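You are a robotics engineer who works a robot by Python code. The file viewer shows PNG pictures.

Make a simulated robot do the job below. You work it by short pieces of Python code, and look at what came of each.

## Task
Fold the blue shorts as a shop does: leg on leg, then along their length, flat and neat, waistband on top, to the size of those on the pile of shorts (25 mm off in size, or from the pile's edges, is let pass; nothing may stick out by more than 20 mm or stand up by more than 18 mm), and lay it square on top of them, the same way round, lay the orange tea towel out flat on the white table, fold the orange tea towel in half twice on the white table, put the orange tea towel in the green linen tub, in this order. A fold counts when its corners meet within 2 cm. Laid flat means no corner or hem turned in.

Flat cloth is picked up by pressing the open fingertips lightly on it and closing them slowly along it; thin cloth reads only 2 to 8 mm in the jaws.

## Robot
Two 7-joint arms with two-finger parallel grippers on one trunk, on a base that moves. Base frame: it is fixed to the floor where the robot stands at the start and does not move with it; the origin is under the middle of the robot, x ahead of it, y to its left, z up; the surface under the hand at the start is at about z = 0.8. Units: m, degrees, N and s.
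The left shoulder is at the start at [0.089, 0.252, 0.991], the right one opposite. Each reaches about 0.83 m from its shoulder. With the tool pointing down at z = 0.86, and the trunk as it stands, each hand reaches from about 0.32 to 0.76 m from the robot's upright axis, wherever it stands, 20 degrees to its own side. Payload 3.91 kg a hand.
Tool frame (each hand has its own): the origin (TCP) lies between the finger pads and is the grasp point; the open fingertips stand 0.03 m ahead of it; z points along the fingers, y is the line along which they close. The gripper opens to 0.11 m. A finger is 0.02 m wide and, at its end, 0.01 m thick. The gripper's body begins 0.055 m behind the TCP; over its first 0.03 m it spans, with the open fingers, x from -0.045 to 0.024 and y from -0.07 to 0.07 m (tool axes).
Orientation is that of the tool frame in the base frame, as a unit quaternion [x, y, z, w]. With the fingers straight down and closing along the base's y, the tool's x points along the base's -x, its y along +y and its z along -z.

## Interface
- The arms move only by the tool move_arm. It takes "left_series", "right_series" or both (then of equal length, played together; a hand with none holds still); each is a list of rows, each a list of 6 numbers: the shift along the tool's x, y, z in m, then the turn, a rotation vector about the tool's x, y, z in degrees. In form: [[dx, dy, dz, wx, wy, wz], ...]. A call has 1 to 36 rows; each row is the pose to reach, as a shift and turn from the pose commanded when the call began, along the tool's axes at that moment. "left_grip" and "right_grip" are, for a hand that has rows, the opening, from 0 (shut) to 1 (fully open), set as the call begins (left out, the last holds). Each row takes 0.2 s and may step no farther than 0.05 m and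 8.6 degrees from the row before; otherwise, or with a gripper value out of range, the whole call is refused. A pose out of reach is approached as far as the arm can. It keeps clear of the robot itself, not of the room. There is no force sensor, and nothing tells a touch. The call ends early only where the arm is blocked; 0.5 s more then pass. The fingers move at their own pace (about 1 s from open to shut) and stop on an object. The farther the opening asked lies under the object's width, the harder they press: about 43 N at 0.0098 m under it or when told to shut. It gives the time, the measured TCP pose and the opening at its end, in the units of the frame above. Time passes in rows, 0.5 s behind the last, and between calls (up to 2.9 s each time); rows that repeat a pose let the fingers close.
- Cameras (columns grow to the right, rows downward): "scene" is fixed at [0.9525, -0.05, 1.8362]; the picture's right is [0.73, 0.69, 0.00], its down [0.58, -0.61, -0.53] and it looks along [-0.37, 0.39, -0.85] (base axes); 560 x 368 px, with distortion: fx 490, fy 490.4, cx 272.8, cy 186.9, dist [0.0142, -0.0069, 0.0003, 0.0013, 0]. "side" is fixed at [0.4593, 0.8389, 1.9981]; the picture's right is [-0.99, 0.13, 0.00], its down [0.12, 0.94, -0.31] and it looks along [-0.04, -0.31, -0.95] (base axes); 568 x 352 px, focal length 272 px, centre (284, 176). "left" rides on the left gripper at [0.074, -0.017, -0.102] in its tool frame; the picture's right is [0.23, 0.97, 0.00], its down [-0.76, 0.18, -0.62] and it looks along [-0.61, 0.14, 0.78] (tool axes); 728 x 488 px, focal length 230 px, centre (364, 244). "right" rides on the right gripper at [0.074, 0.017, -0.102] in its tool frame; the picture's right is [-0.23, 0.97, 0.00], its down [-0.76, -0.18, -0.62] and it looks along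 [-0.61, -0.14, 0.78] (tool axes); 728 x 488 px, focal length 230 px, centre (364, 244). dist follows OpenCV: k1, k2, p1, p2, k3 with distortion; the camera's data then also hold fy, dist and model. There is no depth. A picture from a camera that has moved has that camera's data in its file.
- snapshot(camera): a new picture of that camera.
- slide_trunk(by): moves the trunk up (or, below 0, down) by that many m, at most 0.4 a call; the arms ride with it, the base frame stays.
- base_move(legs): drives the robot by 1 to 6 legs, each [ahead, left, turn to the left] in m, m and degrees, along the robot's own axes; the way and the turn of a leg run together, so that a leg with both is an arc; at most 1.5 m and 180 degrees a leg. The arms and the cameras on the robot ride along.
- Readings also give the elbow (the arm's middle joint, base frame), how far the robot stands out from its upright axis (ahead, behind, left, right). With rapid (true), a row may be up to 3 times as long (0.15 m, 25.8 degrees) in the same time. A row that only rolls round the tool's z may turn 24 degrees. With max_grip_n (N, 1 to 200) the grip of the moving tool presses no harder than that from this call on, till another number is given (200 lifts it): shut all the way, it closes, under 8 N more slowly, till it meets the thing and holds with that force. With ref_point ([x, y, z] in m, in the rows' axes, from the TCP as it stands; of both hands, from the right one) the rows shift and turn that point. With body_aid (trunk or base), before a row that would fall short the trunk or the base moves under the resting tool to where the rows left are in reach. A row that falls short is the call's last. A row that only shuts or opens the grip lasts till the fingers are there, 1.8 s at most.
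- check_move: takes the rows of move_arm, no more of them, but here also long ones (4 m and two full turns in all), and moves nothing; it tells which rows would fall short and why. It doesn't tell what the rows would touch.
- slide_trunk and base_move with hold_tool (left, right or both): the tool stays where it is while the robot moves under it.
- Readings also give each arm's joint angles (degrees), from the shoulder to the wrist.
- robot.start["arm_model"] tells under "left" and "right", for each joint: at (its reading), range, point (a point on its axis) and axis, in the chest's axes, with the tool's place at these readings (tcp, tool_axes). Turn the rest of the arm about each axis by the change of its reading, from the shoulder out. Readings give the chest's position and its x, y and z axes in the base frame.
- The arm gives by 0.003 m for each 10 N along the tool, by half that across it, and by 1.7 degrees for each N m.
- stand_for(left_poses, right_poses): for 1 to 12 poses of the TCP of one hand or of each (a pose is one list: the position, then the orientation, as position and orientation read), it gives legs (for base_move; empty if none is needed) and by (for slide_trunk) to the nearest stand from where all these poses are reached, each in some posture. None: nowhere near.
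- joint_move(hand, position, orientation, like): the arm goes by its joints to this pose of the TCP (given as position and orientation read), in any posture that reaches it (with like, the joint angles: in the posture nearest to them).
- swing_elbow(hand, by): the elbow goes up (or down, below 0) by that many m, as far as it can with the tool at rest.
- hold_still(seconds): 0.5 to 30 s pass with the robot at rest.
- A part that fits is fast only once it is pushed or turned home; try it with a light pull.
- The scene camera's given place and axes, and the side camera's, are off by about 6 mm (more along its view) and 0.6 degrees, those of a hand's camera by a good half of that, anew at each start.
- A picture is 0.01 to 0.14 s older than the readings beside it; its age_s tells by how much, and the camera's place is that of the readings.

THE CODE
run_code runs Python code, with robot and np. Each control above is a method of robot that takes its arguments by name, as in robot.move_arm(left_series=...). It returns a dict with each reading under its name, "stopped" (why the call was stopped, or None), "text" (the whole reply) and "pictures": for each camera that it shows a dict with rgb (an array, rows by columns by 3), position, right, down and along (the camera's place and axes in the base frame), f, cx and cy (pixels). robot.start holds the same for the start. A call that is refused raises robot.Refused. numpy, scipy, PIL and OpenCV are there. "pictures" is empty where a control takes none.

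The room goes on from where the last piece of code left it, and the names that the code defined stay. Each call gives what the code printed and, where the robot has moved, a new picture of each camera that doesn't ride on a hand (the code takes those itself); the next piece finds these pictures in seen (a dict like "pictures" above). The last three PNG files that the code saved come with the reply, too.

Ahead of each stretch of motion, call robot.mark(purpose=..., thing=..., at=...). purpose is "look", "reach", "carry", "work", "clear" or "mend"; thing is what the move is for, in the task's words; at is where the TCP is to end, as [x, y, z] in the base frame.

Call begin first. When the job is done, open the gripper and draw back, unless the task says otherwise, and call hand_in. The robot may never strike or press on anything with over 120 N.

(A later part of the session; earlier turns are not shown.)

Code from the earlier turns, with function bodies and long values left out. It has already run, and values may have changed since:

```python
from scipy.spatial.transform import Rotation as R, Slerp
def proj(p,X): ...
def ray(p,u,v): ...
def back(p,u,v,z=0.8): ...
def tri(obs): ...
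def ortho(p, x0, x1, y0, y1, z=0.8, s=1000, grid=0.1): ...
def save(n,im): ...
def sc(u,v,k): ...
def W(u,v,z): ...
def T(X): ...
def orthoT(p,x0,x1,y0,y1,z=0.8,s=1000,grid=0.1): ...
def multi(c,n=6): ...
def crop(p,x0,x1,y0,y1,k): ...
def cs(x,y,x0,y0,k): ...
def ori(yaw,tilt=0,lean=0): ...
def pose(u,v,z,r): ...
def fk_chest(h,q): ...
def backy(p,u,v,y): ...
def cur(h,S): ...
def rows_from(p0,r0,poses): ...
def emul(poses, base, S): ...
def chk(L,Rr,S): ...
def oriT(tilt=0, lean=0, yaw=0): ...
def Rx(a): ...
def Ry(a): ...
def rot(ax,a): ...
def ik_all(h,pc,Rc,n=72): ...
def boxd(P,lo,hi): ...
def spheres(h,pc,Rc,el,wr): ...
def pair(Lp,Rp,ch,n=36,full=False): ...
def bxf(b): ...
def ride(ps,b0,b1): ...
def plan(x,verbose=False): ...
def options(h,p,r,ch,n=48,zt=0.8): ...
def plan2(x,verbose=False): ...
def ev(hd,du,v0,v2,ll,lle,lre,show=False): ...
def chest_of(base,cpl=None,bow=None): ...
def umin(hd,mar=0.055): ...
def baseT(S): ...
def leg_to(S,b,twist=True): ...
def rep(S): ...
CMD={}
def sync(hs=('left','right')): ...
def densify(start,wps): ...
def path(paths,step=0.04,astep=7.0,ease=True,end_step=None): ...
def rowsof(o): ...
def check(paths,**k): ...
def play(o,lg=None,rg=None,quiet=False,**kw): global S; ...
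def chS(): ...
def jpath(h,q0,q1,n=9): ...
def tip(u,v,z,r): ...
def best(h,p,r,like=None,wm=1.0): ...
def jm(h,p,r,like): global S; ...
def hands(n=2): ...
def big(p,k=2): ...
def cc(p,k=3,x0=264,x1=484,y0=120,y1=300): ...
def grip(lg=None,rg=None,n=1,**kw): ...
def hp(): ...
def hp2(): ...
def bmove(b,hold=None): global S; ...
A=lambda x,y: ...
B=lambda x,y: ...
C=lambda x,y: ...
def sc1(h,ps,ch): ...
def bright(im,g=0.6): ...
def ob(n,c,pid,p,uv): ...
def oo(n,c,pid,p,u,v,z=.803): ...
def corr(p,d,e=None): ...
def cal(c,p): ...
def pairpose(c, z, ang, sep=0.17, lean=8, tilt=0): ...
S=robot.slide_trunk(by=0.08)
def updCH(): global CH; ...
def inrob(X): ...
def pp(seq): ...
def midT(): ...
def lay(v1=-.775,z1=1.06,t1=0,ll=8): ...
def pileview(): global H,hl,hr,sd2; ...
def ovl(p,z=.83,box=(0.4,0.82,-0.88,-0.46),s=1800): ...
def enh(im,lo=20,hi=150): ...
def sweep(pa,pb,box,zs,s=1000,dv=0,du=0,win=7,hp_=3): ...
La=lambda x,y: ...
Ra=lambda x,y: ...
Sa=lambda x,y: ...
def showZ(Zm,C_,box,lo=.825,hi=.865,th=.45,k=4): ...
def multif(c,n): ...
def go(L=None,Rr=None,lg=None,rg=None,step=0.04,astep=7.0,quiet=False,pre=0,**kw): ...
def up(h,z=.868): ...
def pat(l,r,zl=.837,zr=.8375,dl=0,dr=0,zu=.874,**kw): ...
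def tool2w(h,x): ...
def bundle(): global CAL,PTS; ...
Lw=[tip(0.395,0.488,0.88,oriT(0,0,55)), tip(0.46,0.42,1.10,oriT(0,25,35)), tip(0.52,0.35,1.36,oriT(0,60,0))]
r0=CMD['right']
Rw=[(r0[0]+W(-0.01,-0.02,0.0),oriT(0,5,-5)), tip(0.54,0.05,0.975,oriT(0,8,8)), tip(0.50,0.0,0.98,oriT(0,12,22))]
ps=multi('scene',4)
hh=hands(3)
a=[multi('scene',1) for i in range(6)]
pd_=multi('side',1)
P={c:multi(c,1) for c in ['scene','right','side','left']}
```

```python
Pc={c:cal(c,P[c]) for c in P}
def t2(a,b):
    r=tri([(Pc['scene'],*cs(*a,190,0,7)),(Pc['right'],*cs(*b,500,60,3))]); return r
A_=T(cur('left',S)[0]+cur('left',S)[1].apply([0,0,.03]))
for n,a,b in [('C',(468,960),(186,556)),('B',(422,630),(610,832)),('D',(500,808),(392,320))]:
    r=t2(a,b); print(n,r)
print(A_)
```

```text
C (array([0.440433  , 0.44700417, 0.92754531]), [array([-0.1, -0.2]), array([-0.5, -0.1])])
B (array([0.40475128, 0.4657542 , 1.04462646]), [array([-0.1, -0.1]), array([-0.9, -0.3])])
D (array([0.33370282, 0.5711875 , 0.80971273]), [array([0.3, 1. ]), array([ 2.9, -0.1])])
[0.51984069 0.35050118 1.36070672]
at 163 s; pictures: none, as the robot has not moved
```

```python
def omask(rgb):
    a=rgb.astype(float); return (a[...,0]>1.45*a[...,1])&(a[...,0]>1.9*a[...,2])&(a[...,0]>50)
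out=[]
for i in range(24):
    r=robot.snapshot(camera='scene'); p=r['pictures']['scene']; m=omask(p['rgb'])[:160,180:330]
    ys,xs=np.nonzero(m); k=ys>=ys.max()-1
    out.append((r.get('time'),round(xs[k].mean()+180,1),ys.max(),xs.min()+180,xs.max()+180))
print(out)
```

```text
[(None, np.float64(258.3), np.int64(135), np.int64(215), np.int64(290)), (None, np.float64(258.3), np.int64(135), np.int64(215), np.int64(290)), (None, np.float64(258.3), np.int64(135), np.int64(215), np.int64(290)), (None, np.float64(258.3), np.int64(135), np.int64(215), np.int64(292)), (None, np.float64(258.3), np.int64(135), np.int64(215), np.int64(290)), (None, np.float64(258.2), np.int64(135), np.int64(215), np.int64(290)), (None, np.float64(258.3), np.int64(135), np.int64(215), np.int64(290)), (None, np.float64(258.3), np.int64(135), np.int64(215), np.int64(290)), (None, np.float64(258.5), np.int64(135), np.int64(215), np.int64(290)), (None, np.float64(258.3), np.int64(135), np.int64(215), np.int64(290)), (None, np.float64(258.3), np.int64(135), np.int64(215), np.int64(290)), (None, np.float64(258.2), np.int64(135), np.int64(215), np.int64(290)), (None, np.float64(258.2), np.int64(135), np.int64(215), np.int64(292)), (None, np.float64(258.3), np.int64(135), np.int64(215), np.int64(290)), (None, np.float64(258.3), np.int64(135), np.int64(215), np.int64(290)), (None, np.float64(258.3), np.int64(135), np.int64(216), np.int64(290)), (None, np.float64(258.3), np.int64(135), np.int64(215), np.int64(290)), (None, np.float64(258.5), np.int64(135), np.int64(215), np.int64(292)), (None, np.float64(258.2), np.int64(135), np.int64(215), np.int64(290)), (None, np.float64(258.3), np.int64(135), np.int64(215), np.int64(290)), (None, np.float64(258.3), np.int64(135), np.int64(215), np.int64(290)), (None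, np.float64(258.3), np.int64(135), np.int64(215), np.int64(292)), (None, np.float64(258.5), np.int64(135), np.int64(215), np.int64(290)), (None, np.float64(258.3), np.int64(135), np.int64(215), np.int64(290))]
at 163 s; pictures: none, as the robot has not moved
```

```python
P={c:multi(c,8) for c in ['scene','right','side']}
Pc={c:cal(c,P[c]) for c in P}
save('a.png',enh(crop(P['scene'],235,295,70,145,14)) if False else crop(P['scene'],235,295,70,145,14))
save('b.png',crop(P['right'],550,680,200,390,6))
save('c.png',crop(P['side'],265,325,135,215,12))
```

```text
at 163 s; pictures: a.png, b.png, c.png
```

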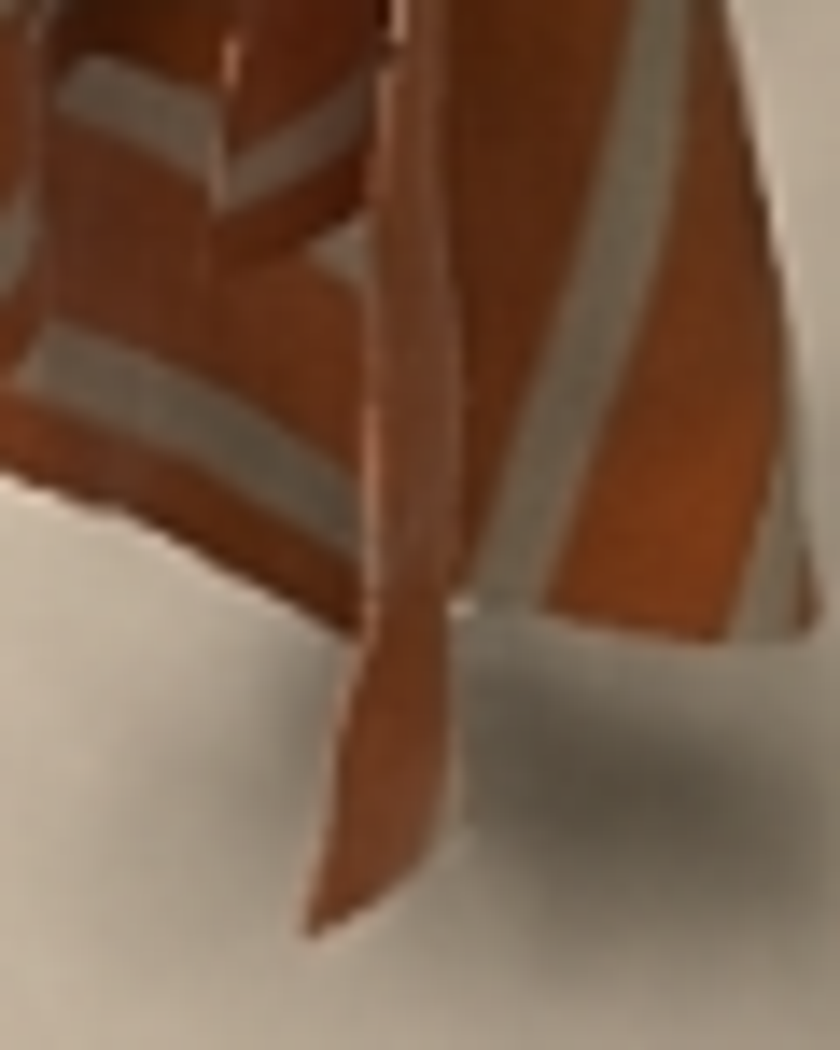

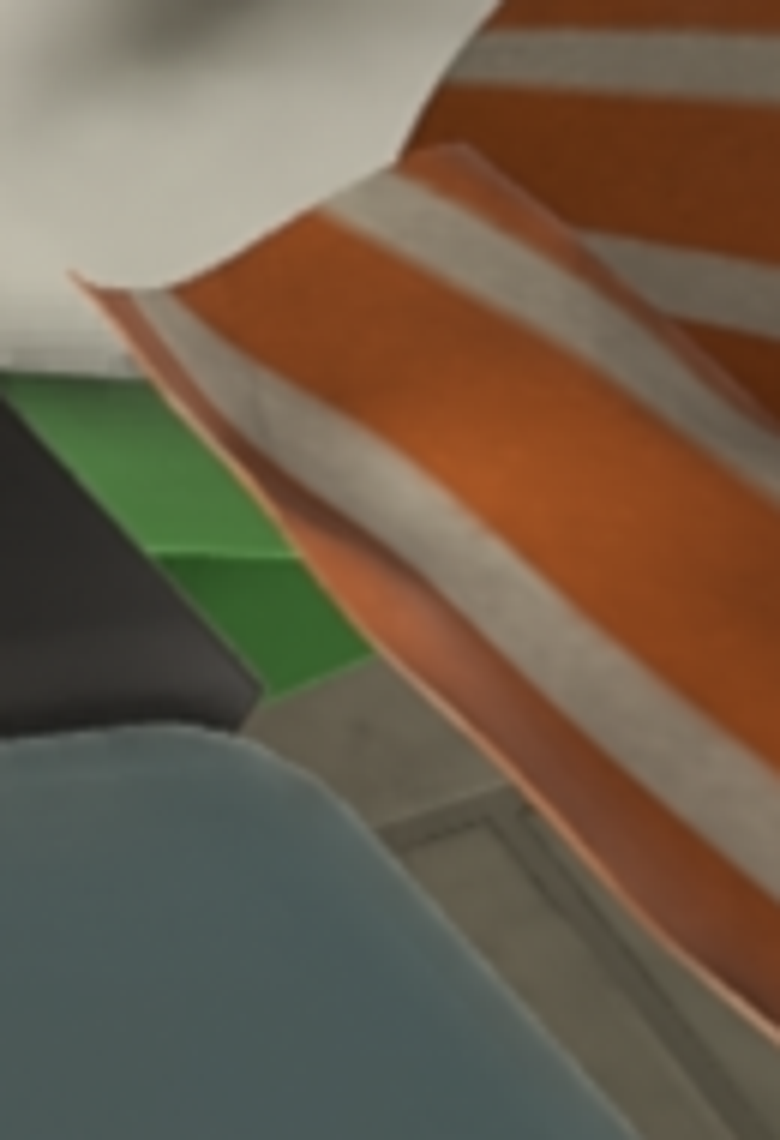

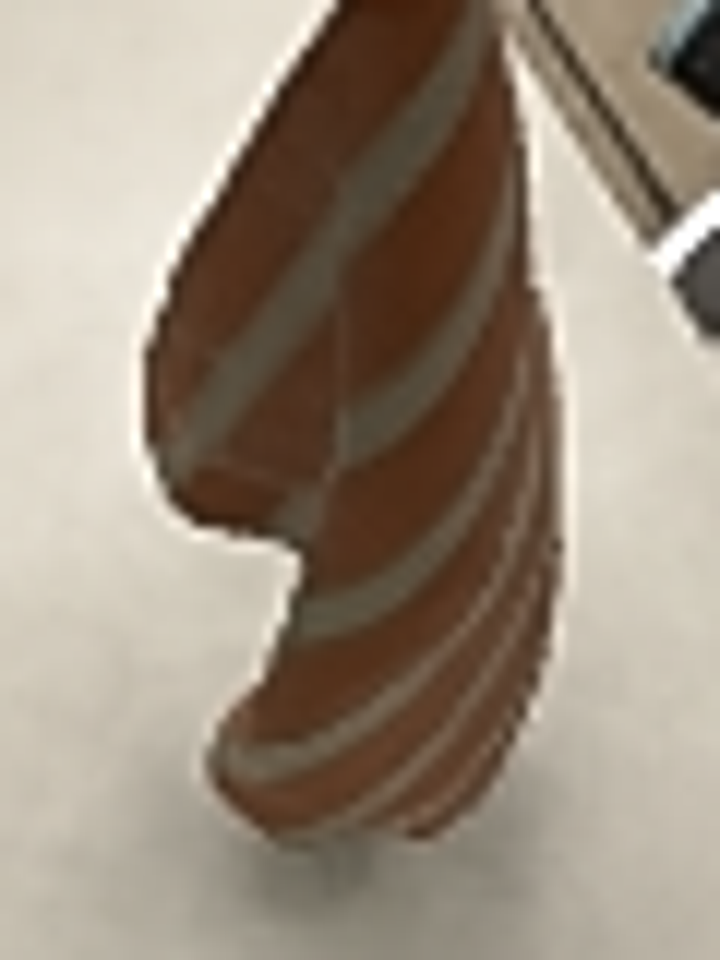

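```python
sc=lambda x,y:(Pc['scene'],*cs(x,y,235,70,14)); rc=lambda x,y:(Pc['right'],*cs(x,y,550,200,6))
for a,b in [((305,940),(68,268)),((450,850),(133,290))]:
    X,e=tri([sc(*a),rc(*b)]); print(T(X).round(4),e)
# long edge
edge_s=np.array([(305,940),(325,790),(345,690),(368,620),(368,420),(368,250),(385,80),(392,0)],float)
ts=np.linspace(0,len(edge_s)-1,200); es=np.c_[np.interp(ts,range(len(edge_s)),edge_s[:,0]),np.interp(ts,range(len(edge_s)),edge_s[:,1])]
for b in [(150,380),(262,505),(372,650),(520,790),(640,920),(778,1040)]:
    rs=[tri([sc(*a),rc(*b)]) for a in es]; i=np.argmin([np.abs(r[1][0]).sum() for r in rs]); print(b,es[i].round(),T(rs[i][0]).round(4),rs[i][1])
print(T(Pc['right']['position']))
ch=chS()
Lp=CMD['left']
for yaw in [-110,-100,-90,-80,-66]:
    for lean in [-60,-75,-90]:
        print(yaw,lean,pair(Lp,tip(0.575,0.272,0.94,oriT(0,lean,yaw)),ch,full=True), pair(Lp,tip(0.575,0.17,0.95,oriT(0,lean,yaw)),ch).round(3))
```

```text
[0.5734 0.2546 0.9267] [array([-0.,  0.]), array([ 0., -0.])]
[0.5861 0.2873 0.9197] [array([-0.1, -0.1]), array([-0.4, -0.1])]
(150, 380) [319. 834.] [0.5754 0.257  0.9527] [array([-0.,  0.]), array([ 0.1, -0. ])]
(262, 505) [342. 707.] [0.5771 0.2634 0.9787] [array([-0.,  0.]), array([ 0., -0.])]
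(372, 650) [368. 587.] [0.5802 0.2678 1.005 ] [array([-0., -0.]), array([-0.2, -0.1])]
(520, 790) [368. 453.] [0.5784 0.2732 1.0296] [array([-0. ,  0.1]), array([0.2, 0. ])]
(640, 920) [368. 358.] [0.5777 0.275  1.0491] [array([-0., -0.]), array([-0.2, -0.1])]
(778, 1040) [368. 257.] [0.576  0.2799 1.0657] [array([-0.,  0.]), array([ 0., -0.])]
[ 0.39899455 -0.02520467  1.09226133]
-110 -60 (np.float64(0.0703982621926851), array([144.,  17., -63.,  93.,  67., -90.,  55.]), array([ 115.,   51., -104.,  114.,   47.,  -21., -139.]), array([0.22, 0.59, 1.3 ]), array([ 0.45, -0.2 ,  1.13])) 0.07
-110 -75 (np.float64(0.0703982621926851), array([144.,  17., -63.,  93.,  67., -90.,  55.]), array([  82.,   53.,  -73.,  113.,   36.,  -15., -148.]), array([0.22, 0.59, 1.3 ]), array([ 0.41, -0.22,  1.02])) 0.07
-110 -90 (np.float64(0.0703982621926851), array([144.,  17., -63.,  93.,  67., -90.,  55.]), array([ 65.,  48., -60., 109., -65.,  -1., -59.]), array([0.22, 0.59, 1.3 ]), array([ 0.38, -0.22,  0.96])) 0.07
-100 -60 (np.float64(0.0703982621926851), array([144.,  17., -63.,  93.,  67., -90.,  55.]), array([  66.,   37.,  -37.,  108., -108.,   56.,  -18.]), array([0.22, 0.59, 1.3 ]), array([ 0.39, -0.16,  0.94])) 0.07
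-100 -75 (np.float64(0.0703982621926851), array([144.,  17., -63.,  93.,  67., -90.,  55.]), array([ 65.,  45., -47., 107.,  89., -30., 148.]), array([0.22, 0.59, 1.3 ]), array([ 0.38, -0.2 ,  0.96])) 0.07
-100 -90 (np.float64(0.0703982621926851), array([144.,  17., -63.,  93.,  67., -90.,  55.]), array([ 60.,  44., -48., 102., 133., -19., 101.]), array([0.22, 0.59, 1.3 ]), array([ 0.37, -0.2 ,  0.94])) 0.07
-90 -60 (np.float64(0.0703982621926851), array([144.,  17., -63.,  93.,  67., -90.,  55.]), array([ 70.,  37., -38., 100.,  86., -59., 147.]), array([0.22, 0.59, 1.3 ]), array([ 0.41, -0.16,  0.95])) 0.07
-90 -75 (np.float64(0.0703982621926851), array([144.,  17., -63.,  93.,  67., -90.,  55.]), array([ 63.,  39., -38.,  98., 103., -45., 129.]), array([0.22, 0.59, 1.3 ]), array([ 0.38, -0.18,  0.94])) 0.07
-90 -90 (np.float64(0.0703982621926851), array([144.,  17., -63.,  93.,  67., -90.,  55.]), array([ 105.,   48., -109.,   93., -142.,  -34.,   36.]), array([0.22, 0.59, 1.3 ]), array([ 0.45, -0.19,  1.08])) 0.07
-80 -60 (np.float64(0.0703982621926851), array([144.,  17., -63.,  93.,  67., -90.,  55.]), array([ 69.,  30., -31.,  92.,  91., -73., 133.]), array([0.22, 0.59, 1.3 ]), array([ 0.41, -0.12,  0.94])) 0.07
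-80 -75 (np.float64(0.0703982621926851), array([144.,  17., -63.,  93.,  67., -90.,  55.]), array([ 69.,  37., -41.,  89., 115., -55., 116.]), array([0.22, 0.59, 1.3 ]), array([ 0.4 , -0.16,  0.95])) 0.07
-80 -90 (np.float64(0.0703982621926851), array([144.,  17., -63.,  93.,  67., -90.,  55.]), array([ 65.,  36., -42.,  84., 136., -52.,  96.]), array([0.22, 0.59, 1.3 ]), array([ 0.39, -0.16,  0.93])) 0.07
-66 -60 (np.float64(0.0703982621926851), array([144.,  17., -63.,  93.,  67., -90.,  55.]), array([ 73.,  21., -25.,  79.,  92., -90., 119.]), array([0.22, 0.59, 1.3 ]), array([ 0.42, -0.07,  0.94])) 0.07
-66 -75 (np.float64(0.0703982621926851), array([144.,  17., -63.,  93.,  67., -90.,  55.]), array([ 70.,  23., -25.,  74., 107., -83., 109.]), array([0.22, 0.59, 1.3 ]), array([ 0.41, -0.08,  0.93])) 0.07
-66 -90 (np.float64(0.0703982621926851), array([144.,  17., -63.,  93.,  67., -90.,  55.]), array([ 70.,  27., -36.,  67., 131., -76.,  95.]), array([0.22, 0.59, 1.3 ]), array([ 0.41, -0.1 ,  0.94])) 0.07
at 163 s; pictures: none, as the robot has not moved
```

```python
rC=oriT(0,-79,-97); fC=T(rC.apply([0,0,1])); print(fC)
G=np.array([0.5805,0.275,0.9355])
pre=G-0.075*fC
Rw=[tip(0.53,0.03,0.955,oriT(0,-8,-22)), tip(0.56,0.10,0.935,oriT(0,-40,-65)), tip(*pre,rC)]
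for b in Rw: print(pair(CMD['left'],b,chS(),full=True))
check({'right':Rw})
robot.mark(purpose='reach',thing='orange tea towel',at=list(tip(*G,rC)[0]))
go(None,Rw,rg=0.45)
P={c:multi(c,1) for c in ['scene','right','side']}
Pc={c:cal(c,P[c]) for c in P}
save('a.png',crop(P['scene'],170,320,40,220,5))
save('b.png',big(P['right'],1.6))
```

```text
[ 0.11963026  0.97431028 -0.190809  ]
(np.float64(0.0703982621926851), array([144.,  17., -63.,  93.,  67., -90.,  55.]), array([ 132.,   61., -104.,  110.,  105.,  -88.,   89.]), array([0.22, 0.59, 1.3 ]), array([ 0.41, -0.25,  1.18]))
(np.float64(0.0703982621926851), array([144.,  17., -63.,  93.,  67., -90.,  55.]), array([ 77.,  53., -39.,  96., 104., -90., 119.]), array([0.22, 0.59, 1.3 ]), array([ 0.4 , -0.23,  1.02]))
(np.float64(0.0703982621926851), array([144.,  17., -63.,  93.,  67., -90.,  55.]), array([ 52.,  50., -31., 108., 110., -37., 127.]), array([0.22, 0.59, 1.3 ]), array([ 0.34, -0.24,  0.95]))
23 every row is in reach
t 167.6 stopped None base [ 0.004  0.167 19.4  ]
left [0.4937 0.3504 1.3753] z-ax [ 0.86 -0.   -0.5 ] y-ax [-0.  1. -0.] w 0.0025 q [153.5, 20.6, -76.4, 92.5, 76.5, -80.8, 58.4] el [0.19 0.59 1.34]
right [0.5679 0.1738 0.9559] z-ax [ 0.12  0.97 -0.19] y-ax [ 0.99 -0.12  0.  ] w 0.0497 q [91.4, 63.8, -85.0, 107.9, -11.2, 17.7, -98.8] el [ 0.39 -0.27  1.07]
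right joints allow a turn about the tool's z of: [330.0, -120.0] chest 1.1494
err mm {'right': array([-0. ,  1.2,  0.4])} 23 rows
at 168 s; pictures: scene, side, a.png, b.png
```

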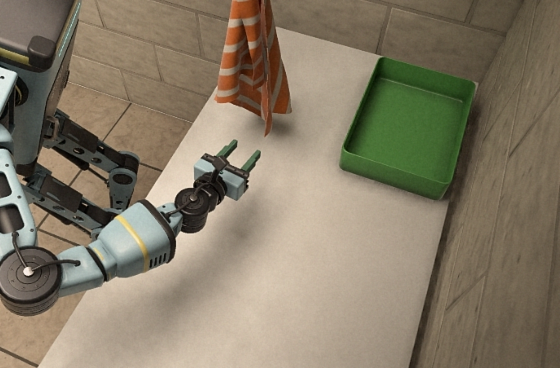

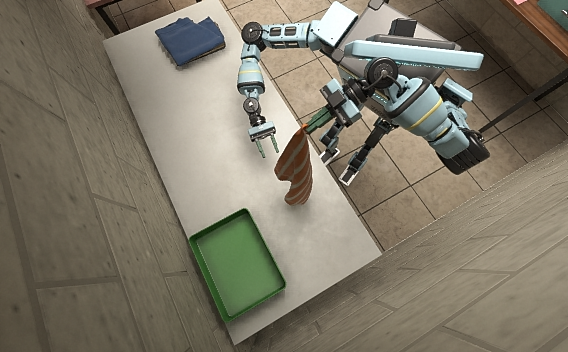

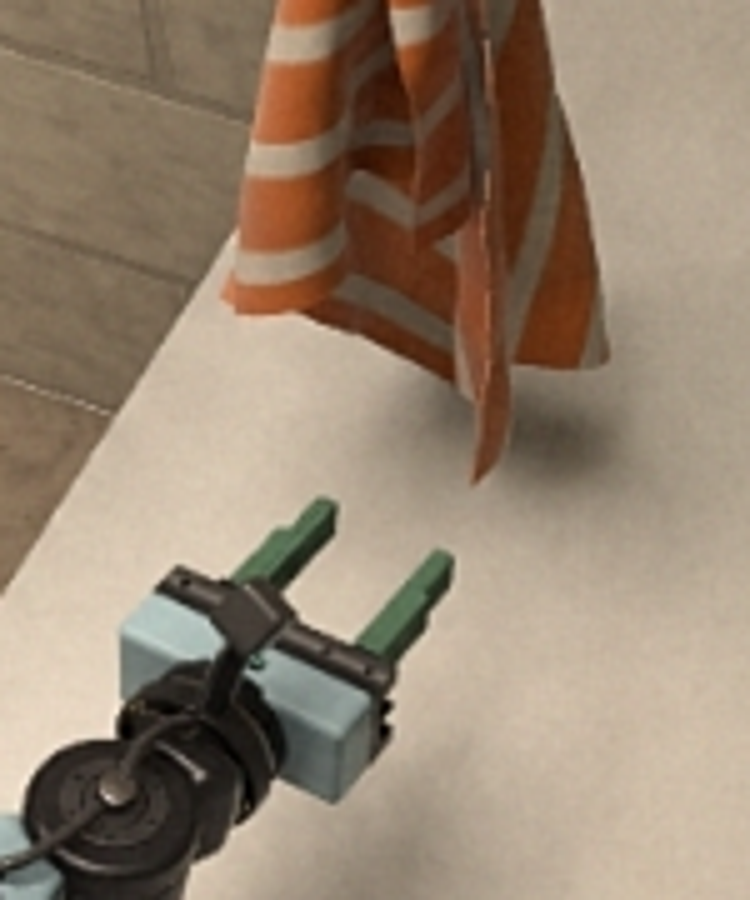

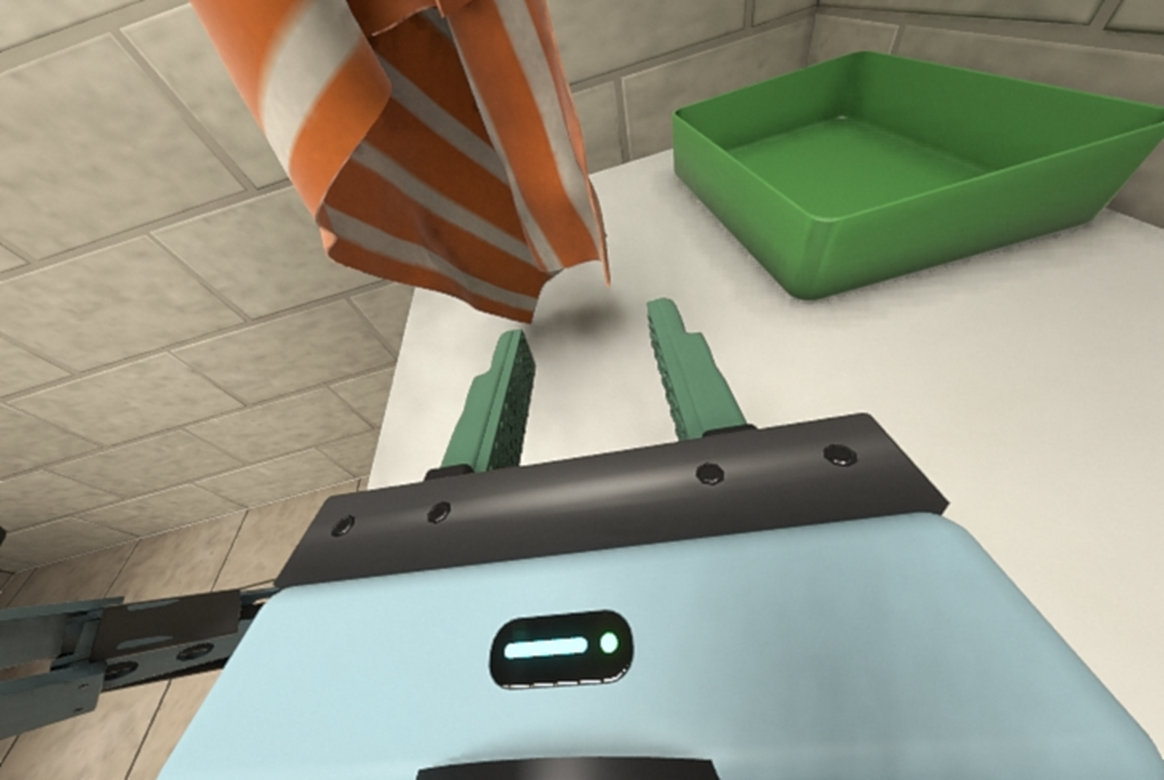

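```python
def tipS(p):
    m=omask(p['rgb'])[:145,240:300]; ys,xs=np.nonzero(m); k=ys>=ys.max()-1; return round(xs[k].mean()+240,1),int(ys.max())
print([tipS(multi('scene',1)) for i in range(16)])
P={c:multi(c,4) for c in ['scene','right']}
Pc={c:cal(c,P[c]) for c in P}
save('a.png',crop(P['scene'],215,295,90,170,12))
save('b.png',crop(P['right'],300,450,100,250,6))
```

```text
[(np.float64(265.3), 135), (np.float64(265.3), 135), (np.float64(265.3), 135), (np.float64(265.3), 135), (np.float64(265.3), 135), (np.float64(265.3), 135), (np.float64(265.3), 135), (np.float64(265.3), 135), (np.float64(265.3), 135), (np.float64(265.3), 135), (np.float64(265.3), 135), (np.float64(265.3), 135), (np.float64(265.3), 135), (np.float64(265.3), 135), (np.float64(265.3), 135), (np.float64(265.3), 135)]
at 168 s; pictures: a.png, b.png
```

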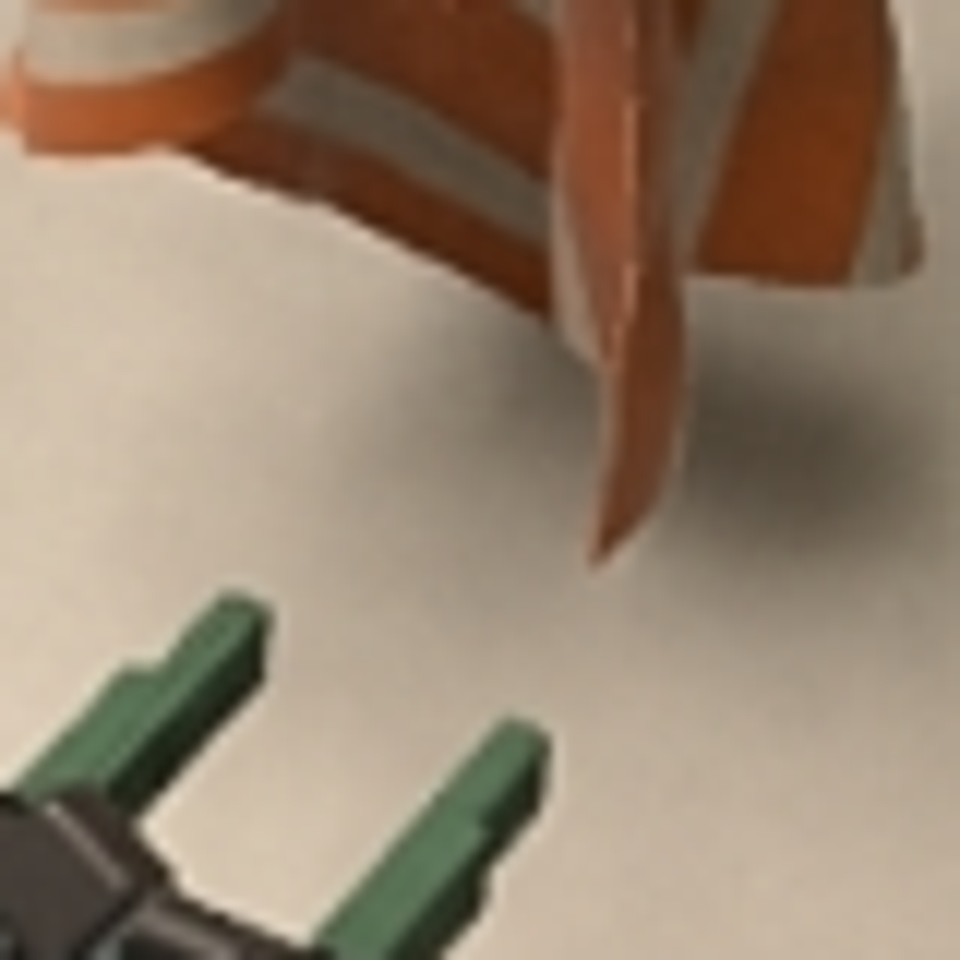

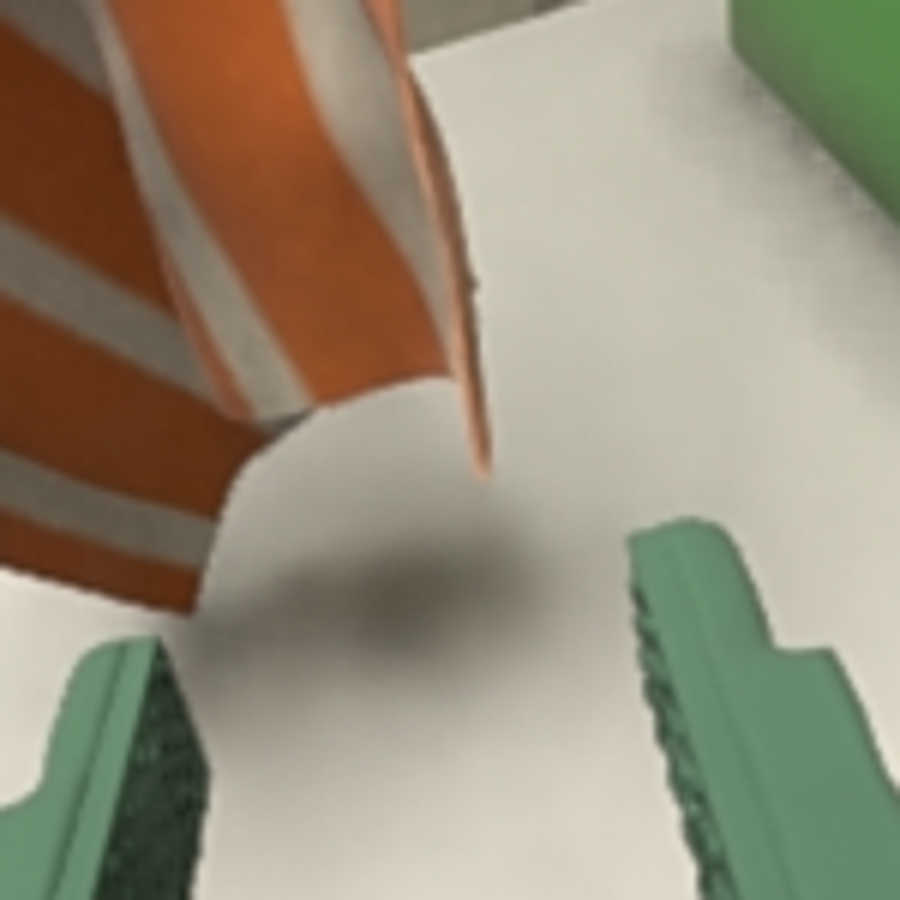

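```python
X,e=tri([(Pc['scene'],*cs(592,574,215,90,12)),(Pc['right'],*cs(487,484,300,100,6))]); print(T(X).round(4),e, np.linalg.norm(T(X)-A_))
p,r=cur('right',S); print('tool',r.inv().apply(X-p))
# fingertip check
for a,b in [((250,608),(160,638)),((505,722),(628,538))]:
    Y,e=tri([(Pc['scene'],*cs(*a,215,90,12)),(Pc['right'],*cs(*b,300,100,6))]); print(r.inv().apply(Y-p).round(4),e)
for y in [-.0248,.0248]:
    q=p+r.apply([0.01,y,0.03]); print((proj(Pc['right'],q)-[300,100]+.5)*6,(proj(Pc['scene'],q)-[215,90]+.5)*12)
```

```text
[0.591  0.2577 0.9299] [array([-0.2, -0.3]), array([0.7, 0.4])] 0.4463710240566162
tool [-0.00901175  0.01258422  0.08941747]
[ 0.0138 -0.0229  0.0205] [array([0.4, 0.4]), array([-2.1, -0.3])]
[0.0091 0.0272 0.0269] [array([-0.2, -0.4]), array([1.3, 1.1])]
[154.66912634 626.34148071] [272.72045245 595.41470068]
[607.97070363 528.54624407] [500.84553678 698.98639411]
at 168 s; pictures: none, as the robot has not moved
```

```python
p,r=CMD['right']
go(None,[(p+r.apply([0.002,0.007,0.04]),r),(p+r.apply([0.003,0.009,0.079]),r)],step=0.03)
P={c:multi(c,1) for c in ['scene','right']}
Pc={c:cal(c,P[c]) for c in P}
save('a.png',crop(P['scene'],225,305,80,160,12))
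save('b.png',crop(P['right'],290,470,130,310,5))
```

```text
t 168.9 stopped None base [ 0.004  0.167 19.4  ]
left [0.4937 0.3502 1.3753] z-ax [ 0.86 -0.   -0.5 ] y-ax [-0.  1. -0.] w 0.0025 q [153.5, 20.6, -76.4, 92.5, 76.5, -80.8, 58.4] el [0.19 0.59 1.34]
right [0.5856 0.2499 0.9434] z-ax [ 0.12  0.97 -0.19] y-ax [ 0.99 -0.12  0.  ] w 0.0497 q [94.9, 50.8, -88.7, 99.4, -9.8, 13.1, -99.3] el [ 0.43 -0.2   1.06]
right joints allow a turn about the tool's z of: [340.0, -120.0] chest 1.1495
err mm {'right': array([-0.8,  0.7, -0. ])} 4 rows
at 169 s; pictures: scene, side, a.png, b.png
```

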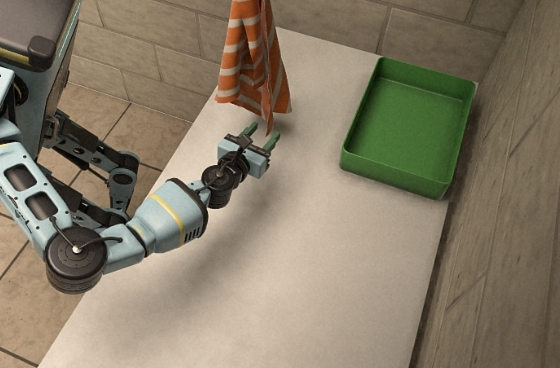

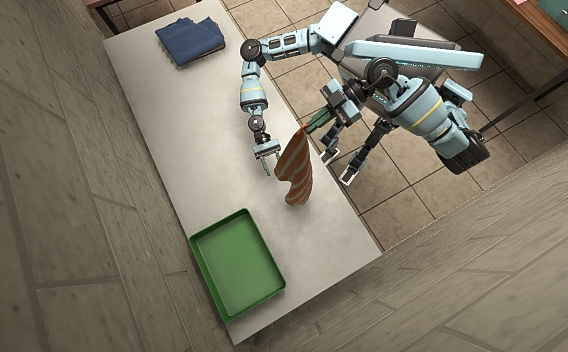

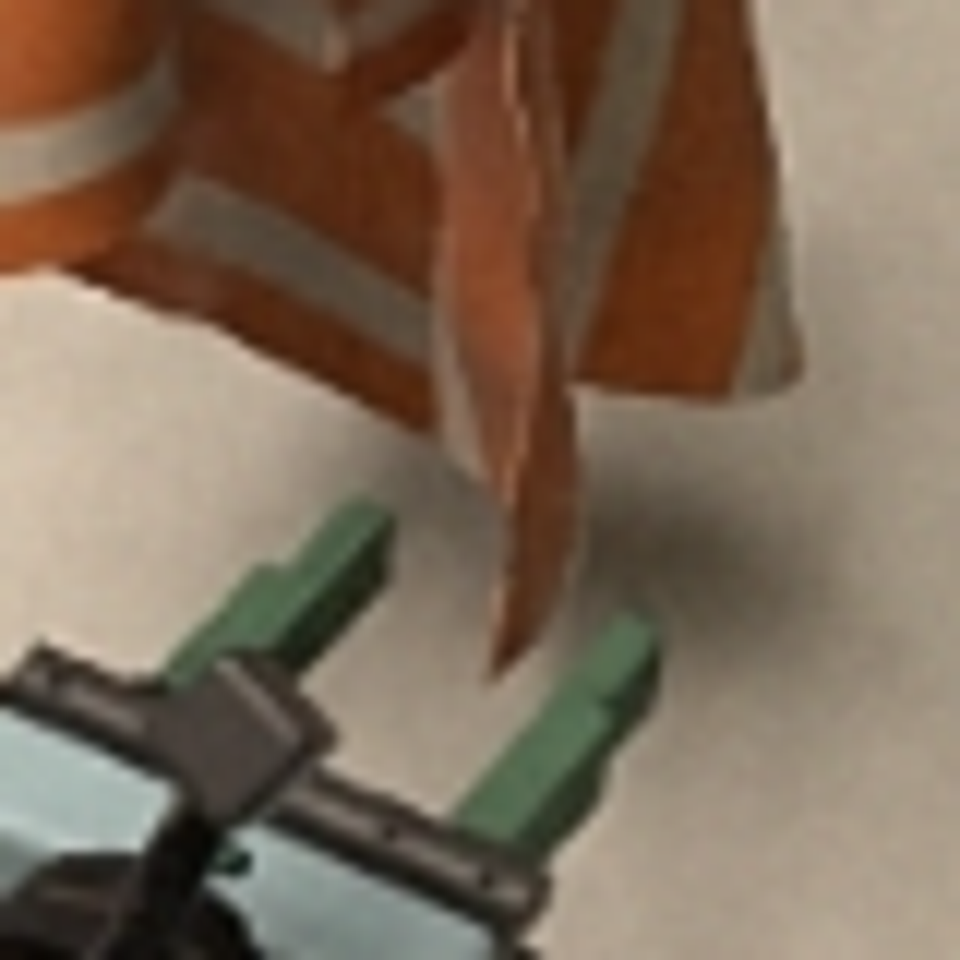

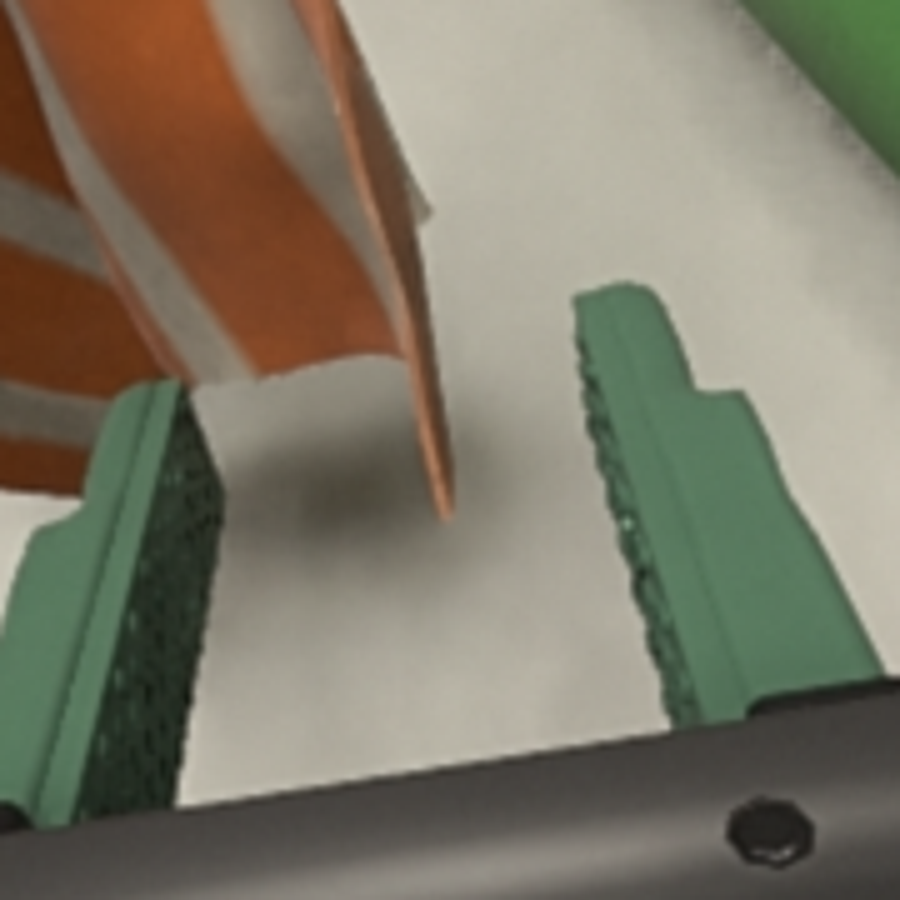

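```python
X,e=tri([(Pc['scene'],*cs(490,686,225,80,12)),(Pc['right'],*cs(448,524,290,130,5))]); print(T(X).round(4),e, np.linalg.norm(T(X)-A_))
p,r=cur('right',S); print('tool',r.inv().apply(X-p))
for a,b in [((388,512),(180,380)),((624,612),(574,298))]:
    Y,e=tri([(Pc['scene'],*cs(*a,225,80,12)),(Pc['right'],*cs(*b,290,130,5))]); print(r.inv().apply(Y-p).round(4),e)
```

```text
[0.5935 0.2616 0.9287] [array([-0. , -0.2]), array([0.4, 0.5])] 0.44714588507787867
tool [-0.01203886  0.00633867  0.01517807]
[ 0.013  -0.0225  0.0218] [array([-0.,  0.]), array([-0.1,  0. ])]
[0.0092 0.0271 0.0273] [array([-0.1, -0.3]), array([0.8, 0.7])]
at 169 s; pictures: none, as the robot has not moved
```

```python
p,r=CMD['right']; q=(p+r.apply([0.0,0.002,0.006]),r)
play({'right':[q]*5},rg=0.0,max_grip_n=25)
P={c:multi(c,1) for c in ['scene','right']}
save('a.png',crop(P['scene'],225,305,80,160,12))
save('b.png',crop(P['right'],290,470,130,310,5))
```

```text
t 170.4 stopped None base [ 0.004  0.167 19.4  ]
left [0.4937 0.3504 1.3754] z-ax [ 0.86 -0.   -0.5 ] y-ax [-0.  1. -0.] w 0.0025 q [153.5, 20.6, -76.4, 92.5, 76.5, -80.8, 58.4] el [0.19 0.59 1.34]
right [0.5883 0.2558 0.9425] z-ax [ 0.12  0.97 -0.19] y-ax [ 0.99 -0.12  0.  ] w 0.0094 q [95.0, 49.6, -88.7, 98.3, -9.9, 13.1, -99.1] el [ 0.44 -0.2   1.05]
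right joints allow a turn about the tool's z of: [340.0, -120.0] chest 1.1495
err mm {'right': array([-0.8,  1.1,  0.2])} 5 rows
at 171 s; pictures: scene, side, a.png, b.png
```

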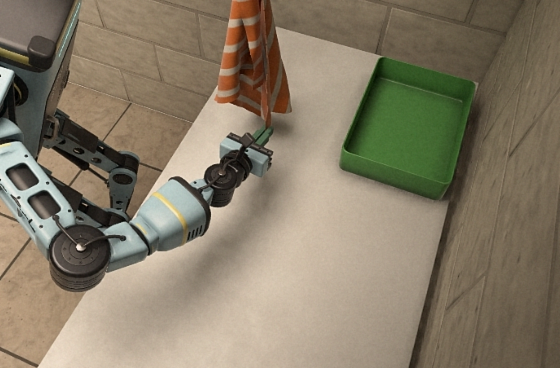

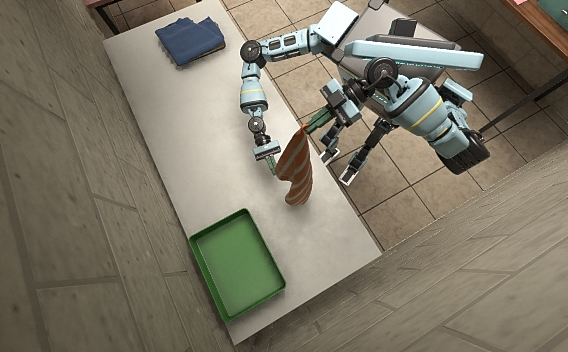

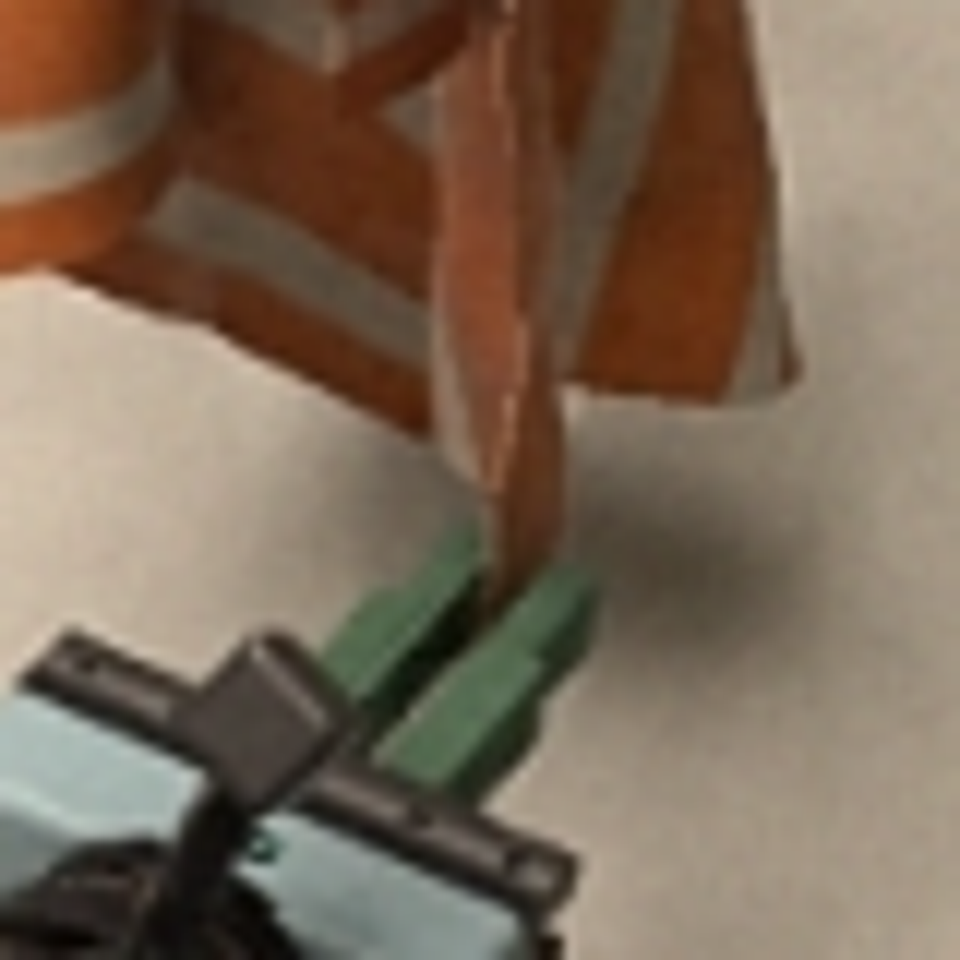

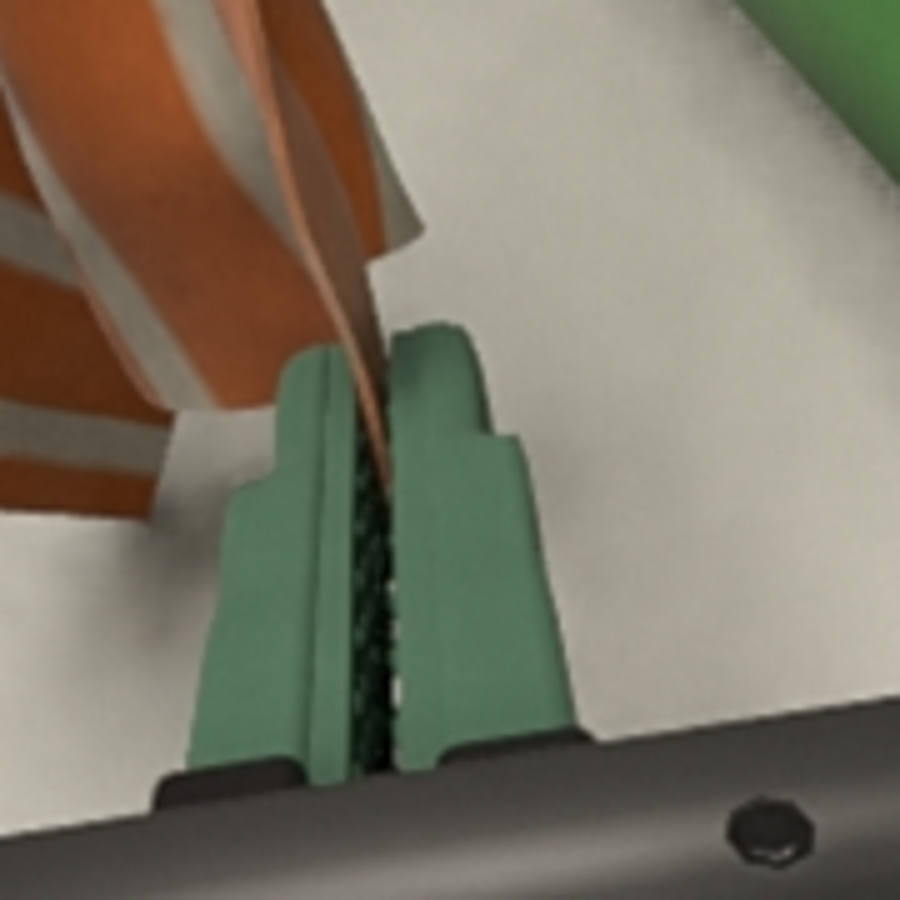

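```python
r_=robot.snapshot(camera='right'); print(r_['text'][:600]); save('a.png',crop(r_['pictures']['right'],290,470,130,310,5))
for c in [(0.41,-0.25),(0.745,-0.25),(0.41,0.21),(0.745,0.21)]: print(c,proj(Pc['scene'],W(*c,0.8)).round())
v0=-0.02
for cz,cx,bow in [(1.149,0.0467,26.5),(1.25,0.0467,26.5)]:
  for bu in [0.05,0.10,0.14]:
    ch=chest_of((bu,v0,0),(cx,cz),bow); out=[]
    for (u,z,t) in [(0.38,1.13,0),(0.38,1.13,-20),(0.42,1.13,0),(0.45,1.08,0),(0.555,1.0,0),(0.73,0.81,0),(0.73,0.81,15),(0.77,0.81,0)]:
        Rt=R.from_rotvec(W(0,1,0)*np.radians(t))
        out.append(round(float(pair(tip(u,v0+.215,z,Rt*oriT(0,0,-40)),tip(u,v0-.215,z,Rt*oriT(0,0,-90)),ch)),3))
    print(cz,bu,out)
```

```text
taken
(0.41, -0.25) [ 93. 325.]
(0.745, -0.25) [238. 388.]
(0.41, 0.21) [192. 161.]
(0.745, 0.21) [314. 203.]
1.149 0.05 [0.057, 0.013, 0.054, 0.067, 0.09, 0.037, -0.077, -0.041]
1.149 0.1 [0.031, -0.012, 0.051, 0.049, 0.084, 0.127, 0.021, 0.057]
1.149 0.14 [0.006, -0.032, 0.031, 0.026, 0.072, 0.127, 0.1, 0.127]
1.25 0.05 [0.022, -0.04, 0.047, 0.058, 0.113, -0.013, -0.126, -0.089]
1.25 0.1 [-0.012, -0.082, 0.016, 0.025, 0.095, 0.081, -0.031, 0.006]
1.25 0.14 [-0.046, -0.113, -0.012, -0.001, 0.066, 0.152, 0.044, 0.081]
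at 171 s; pictures: a.png
```

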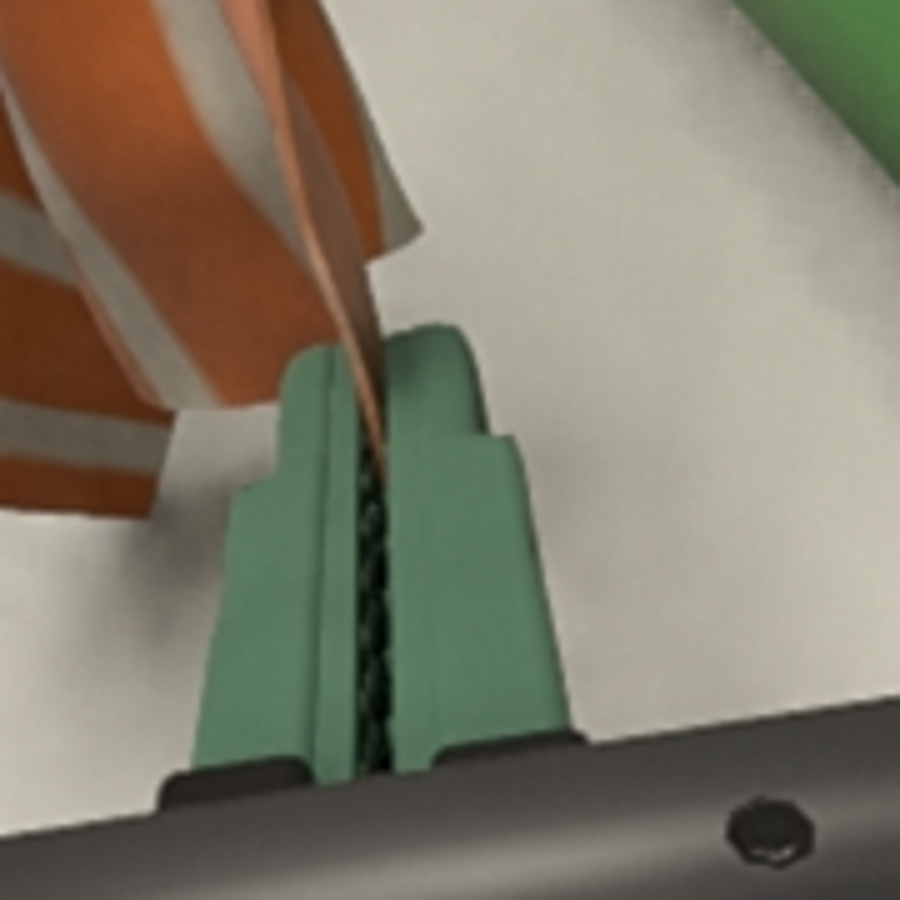

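```python
grip(None,0.0,1,max_grip_n=25); rep(S)
r_=multi('right',2); save('a.png',crop(r_,290,470,130,310,5))
```

```text
t 171.2 stopped None base [ 0.004  0.167 19.4  ]
left [0.4937 0.3504 1.3754] z-ax [ 0.86 -0.   -0.5 ] y-ax [-0.  1. -0.] w 0.0025 q [153.5, 20.6, -76.4, 92.5, 76.5, -80.8, 58.4] el [0.19 0.59 1.34]
right [0.5883 0.2558 0.9425] z-ax [ 0.12  0.97 -0.19] y-ax [ 0.99 -0.12  0.  ] w 0.0020 q [95.0, 49.6, -88.7, 98.3, -9.9, 13.1, -99.1] el [ 0.44 -0.2   1.05]
right joints allow a turn about the tool's z of: [340.0, -120.0] chest 1.1495
at 171 s; pictures: scene, side, a.png
```

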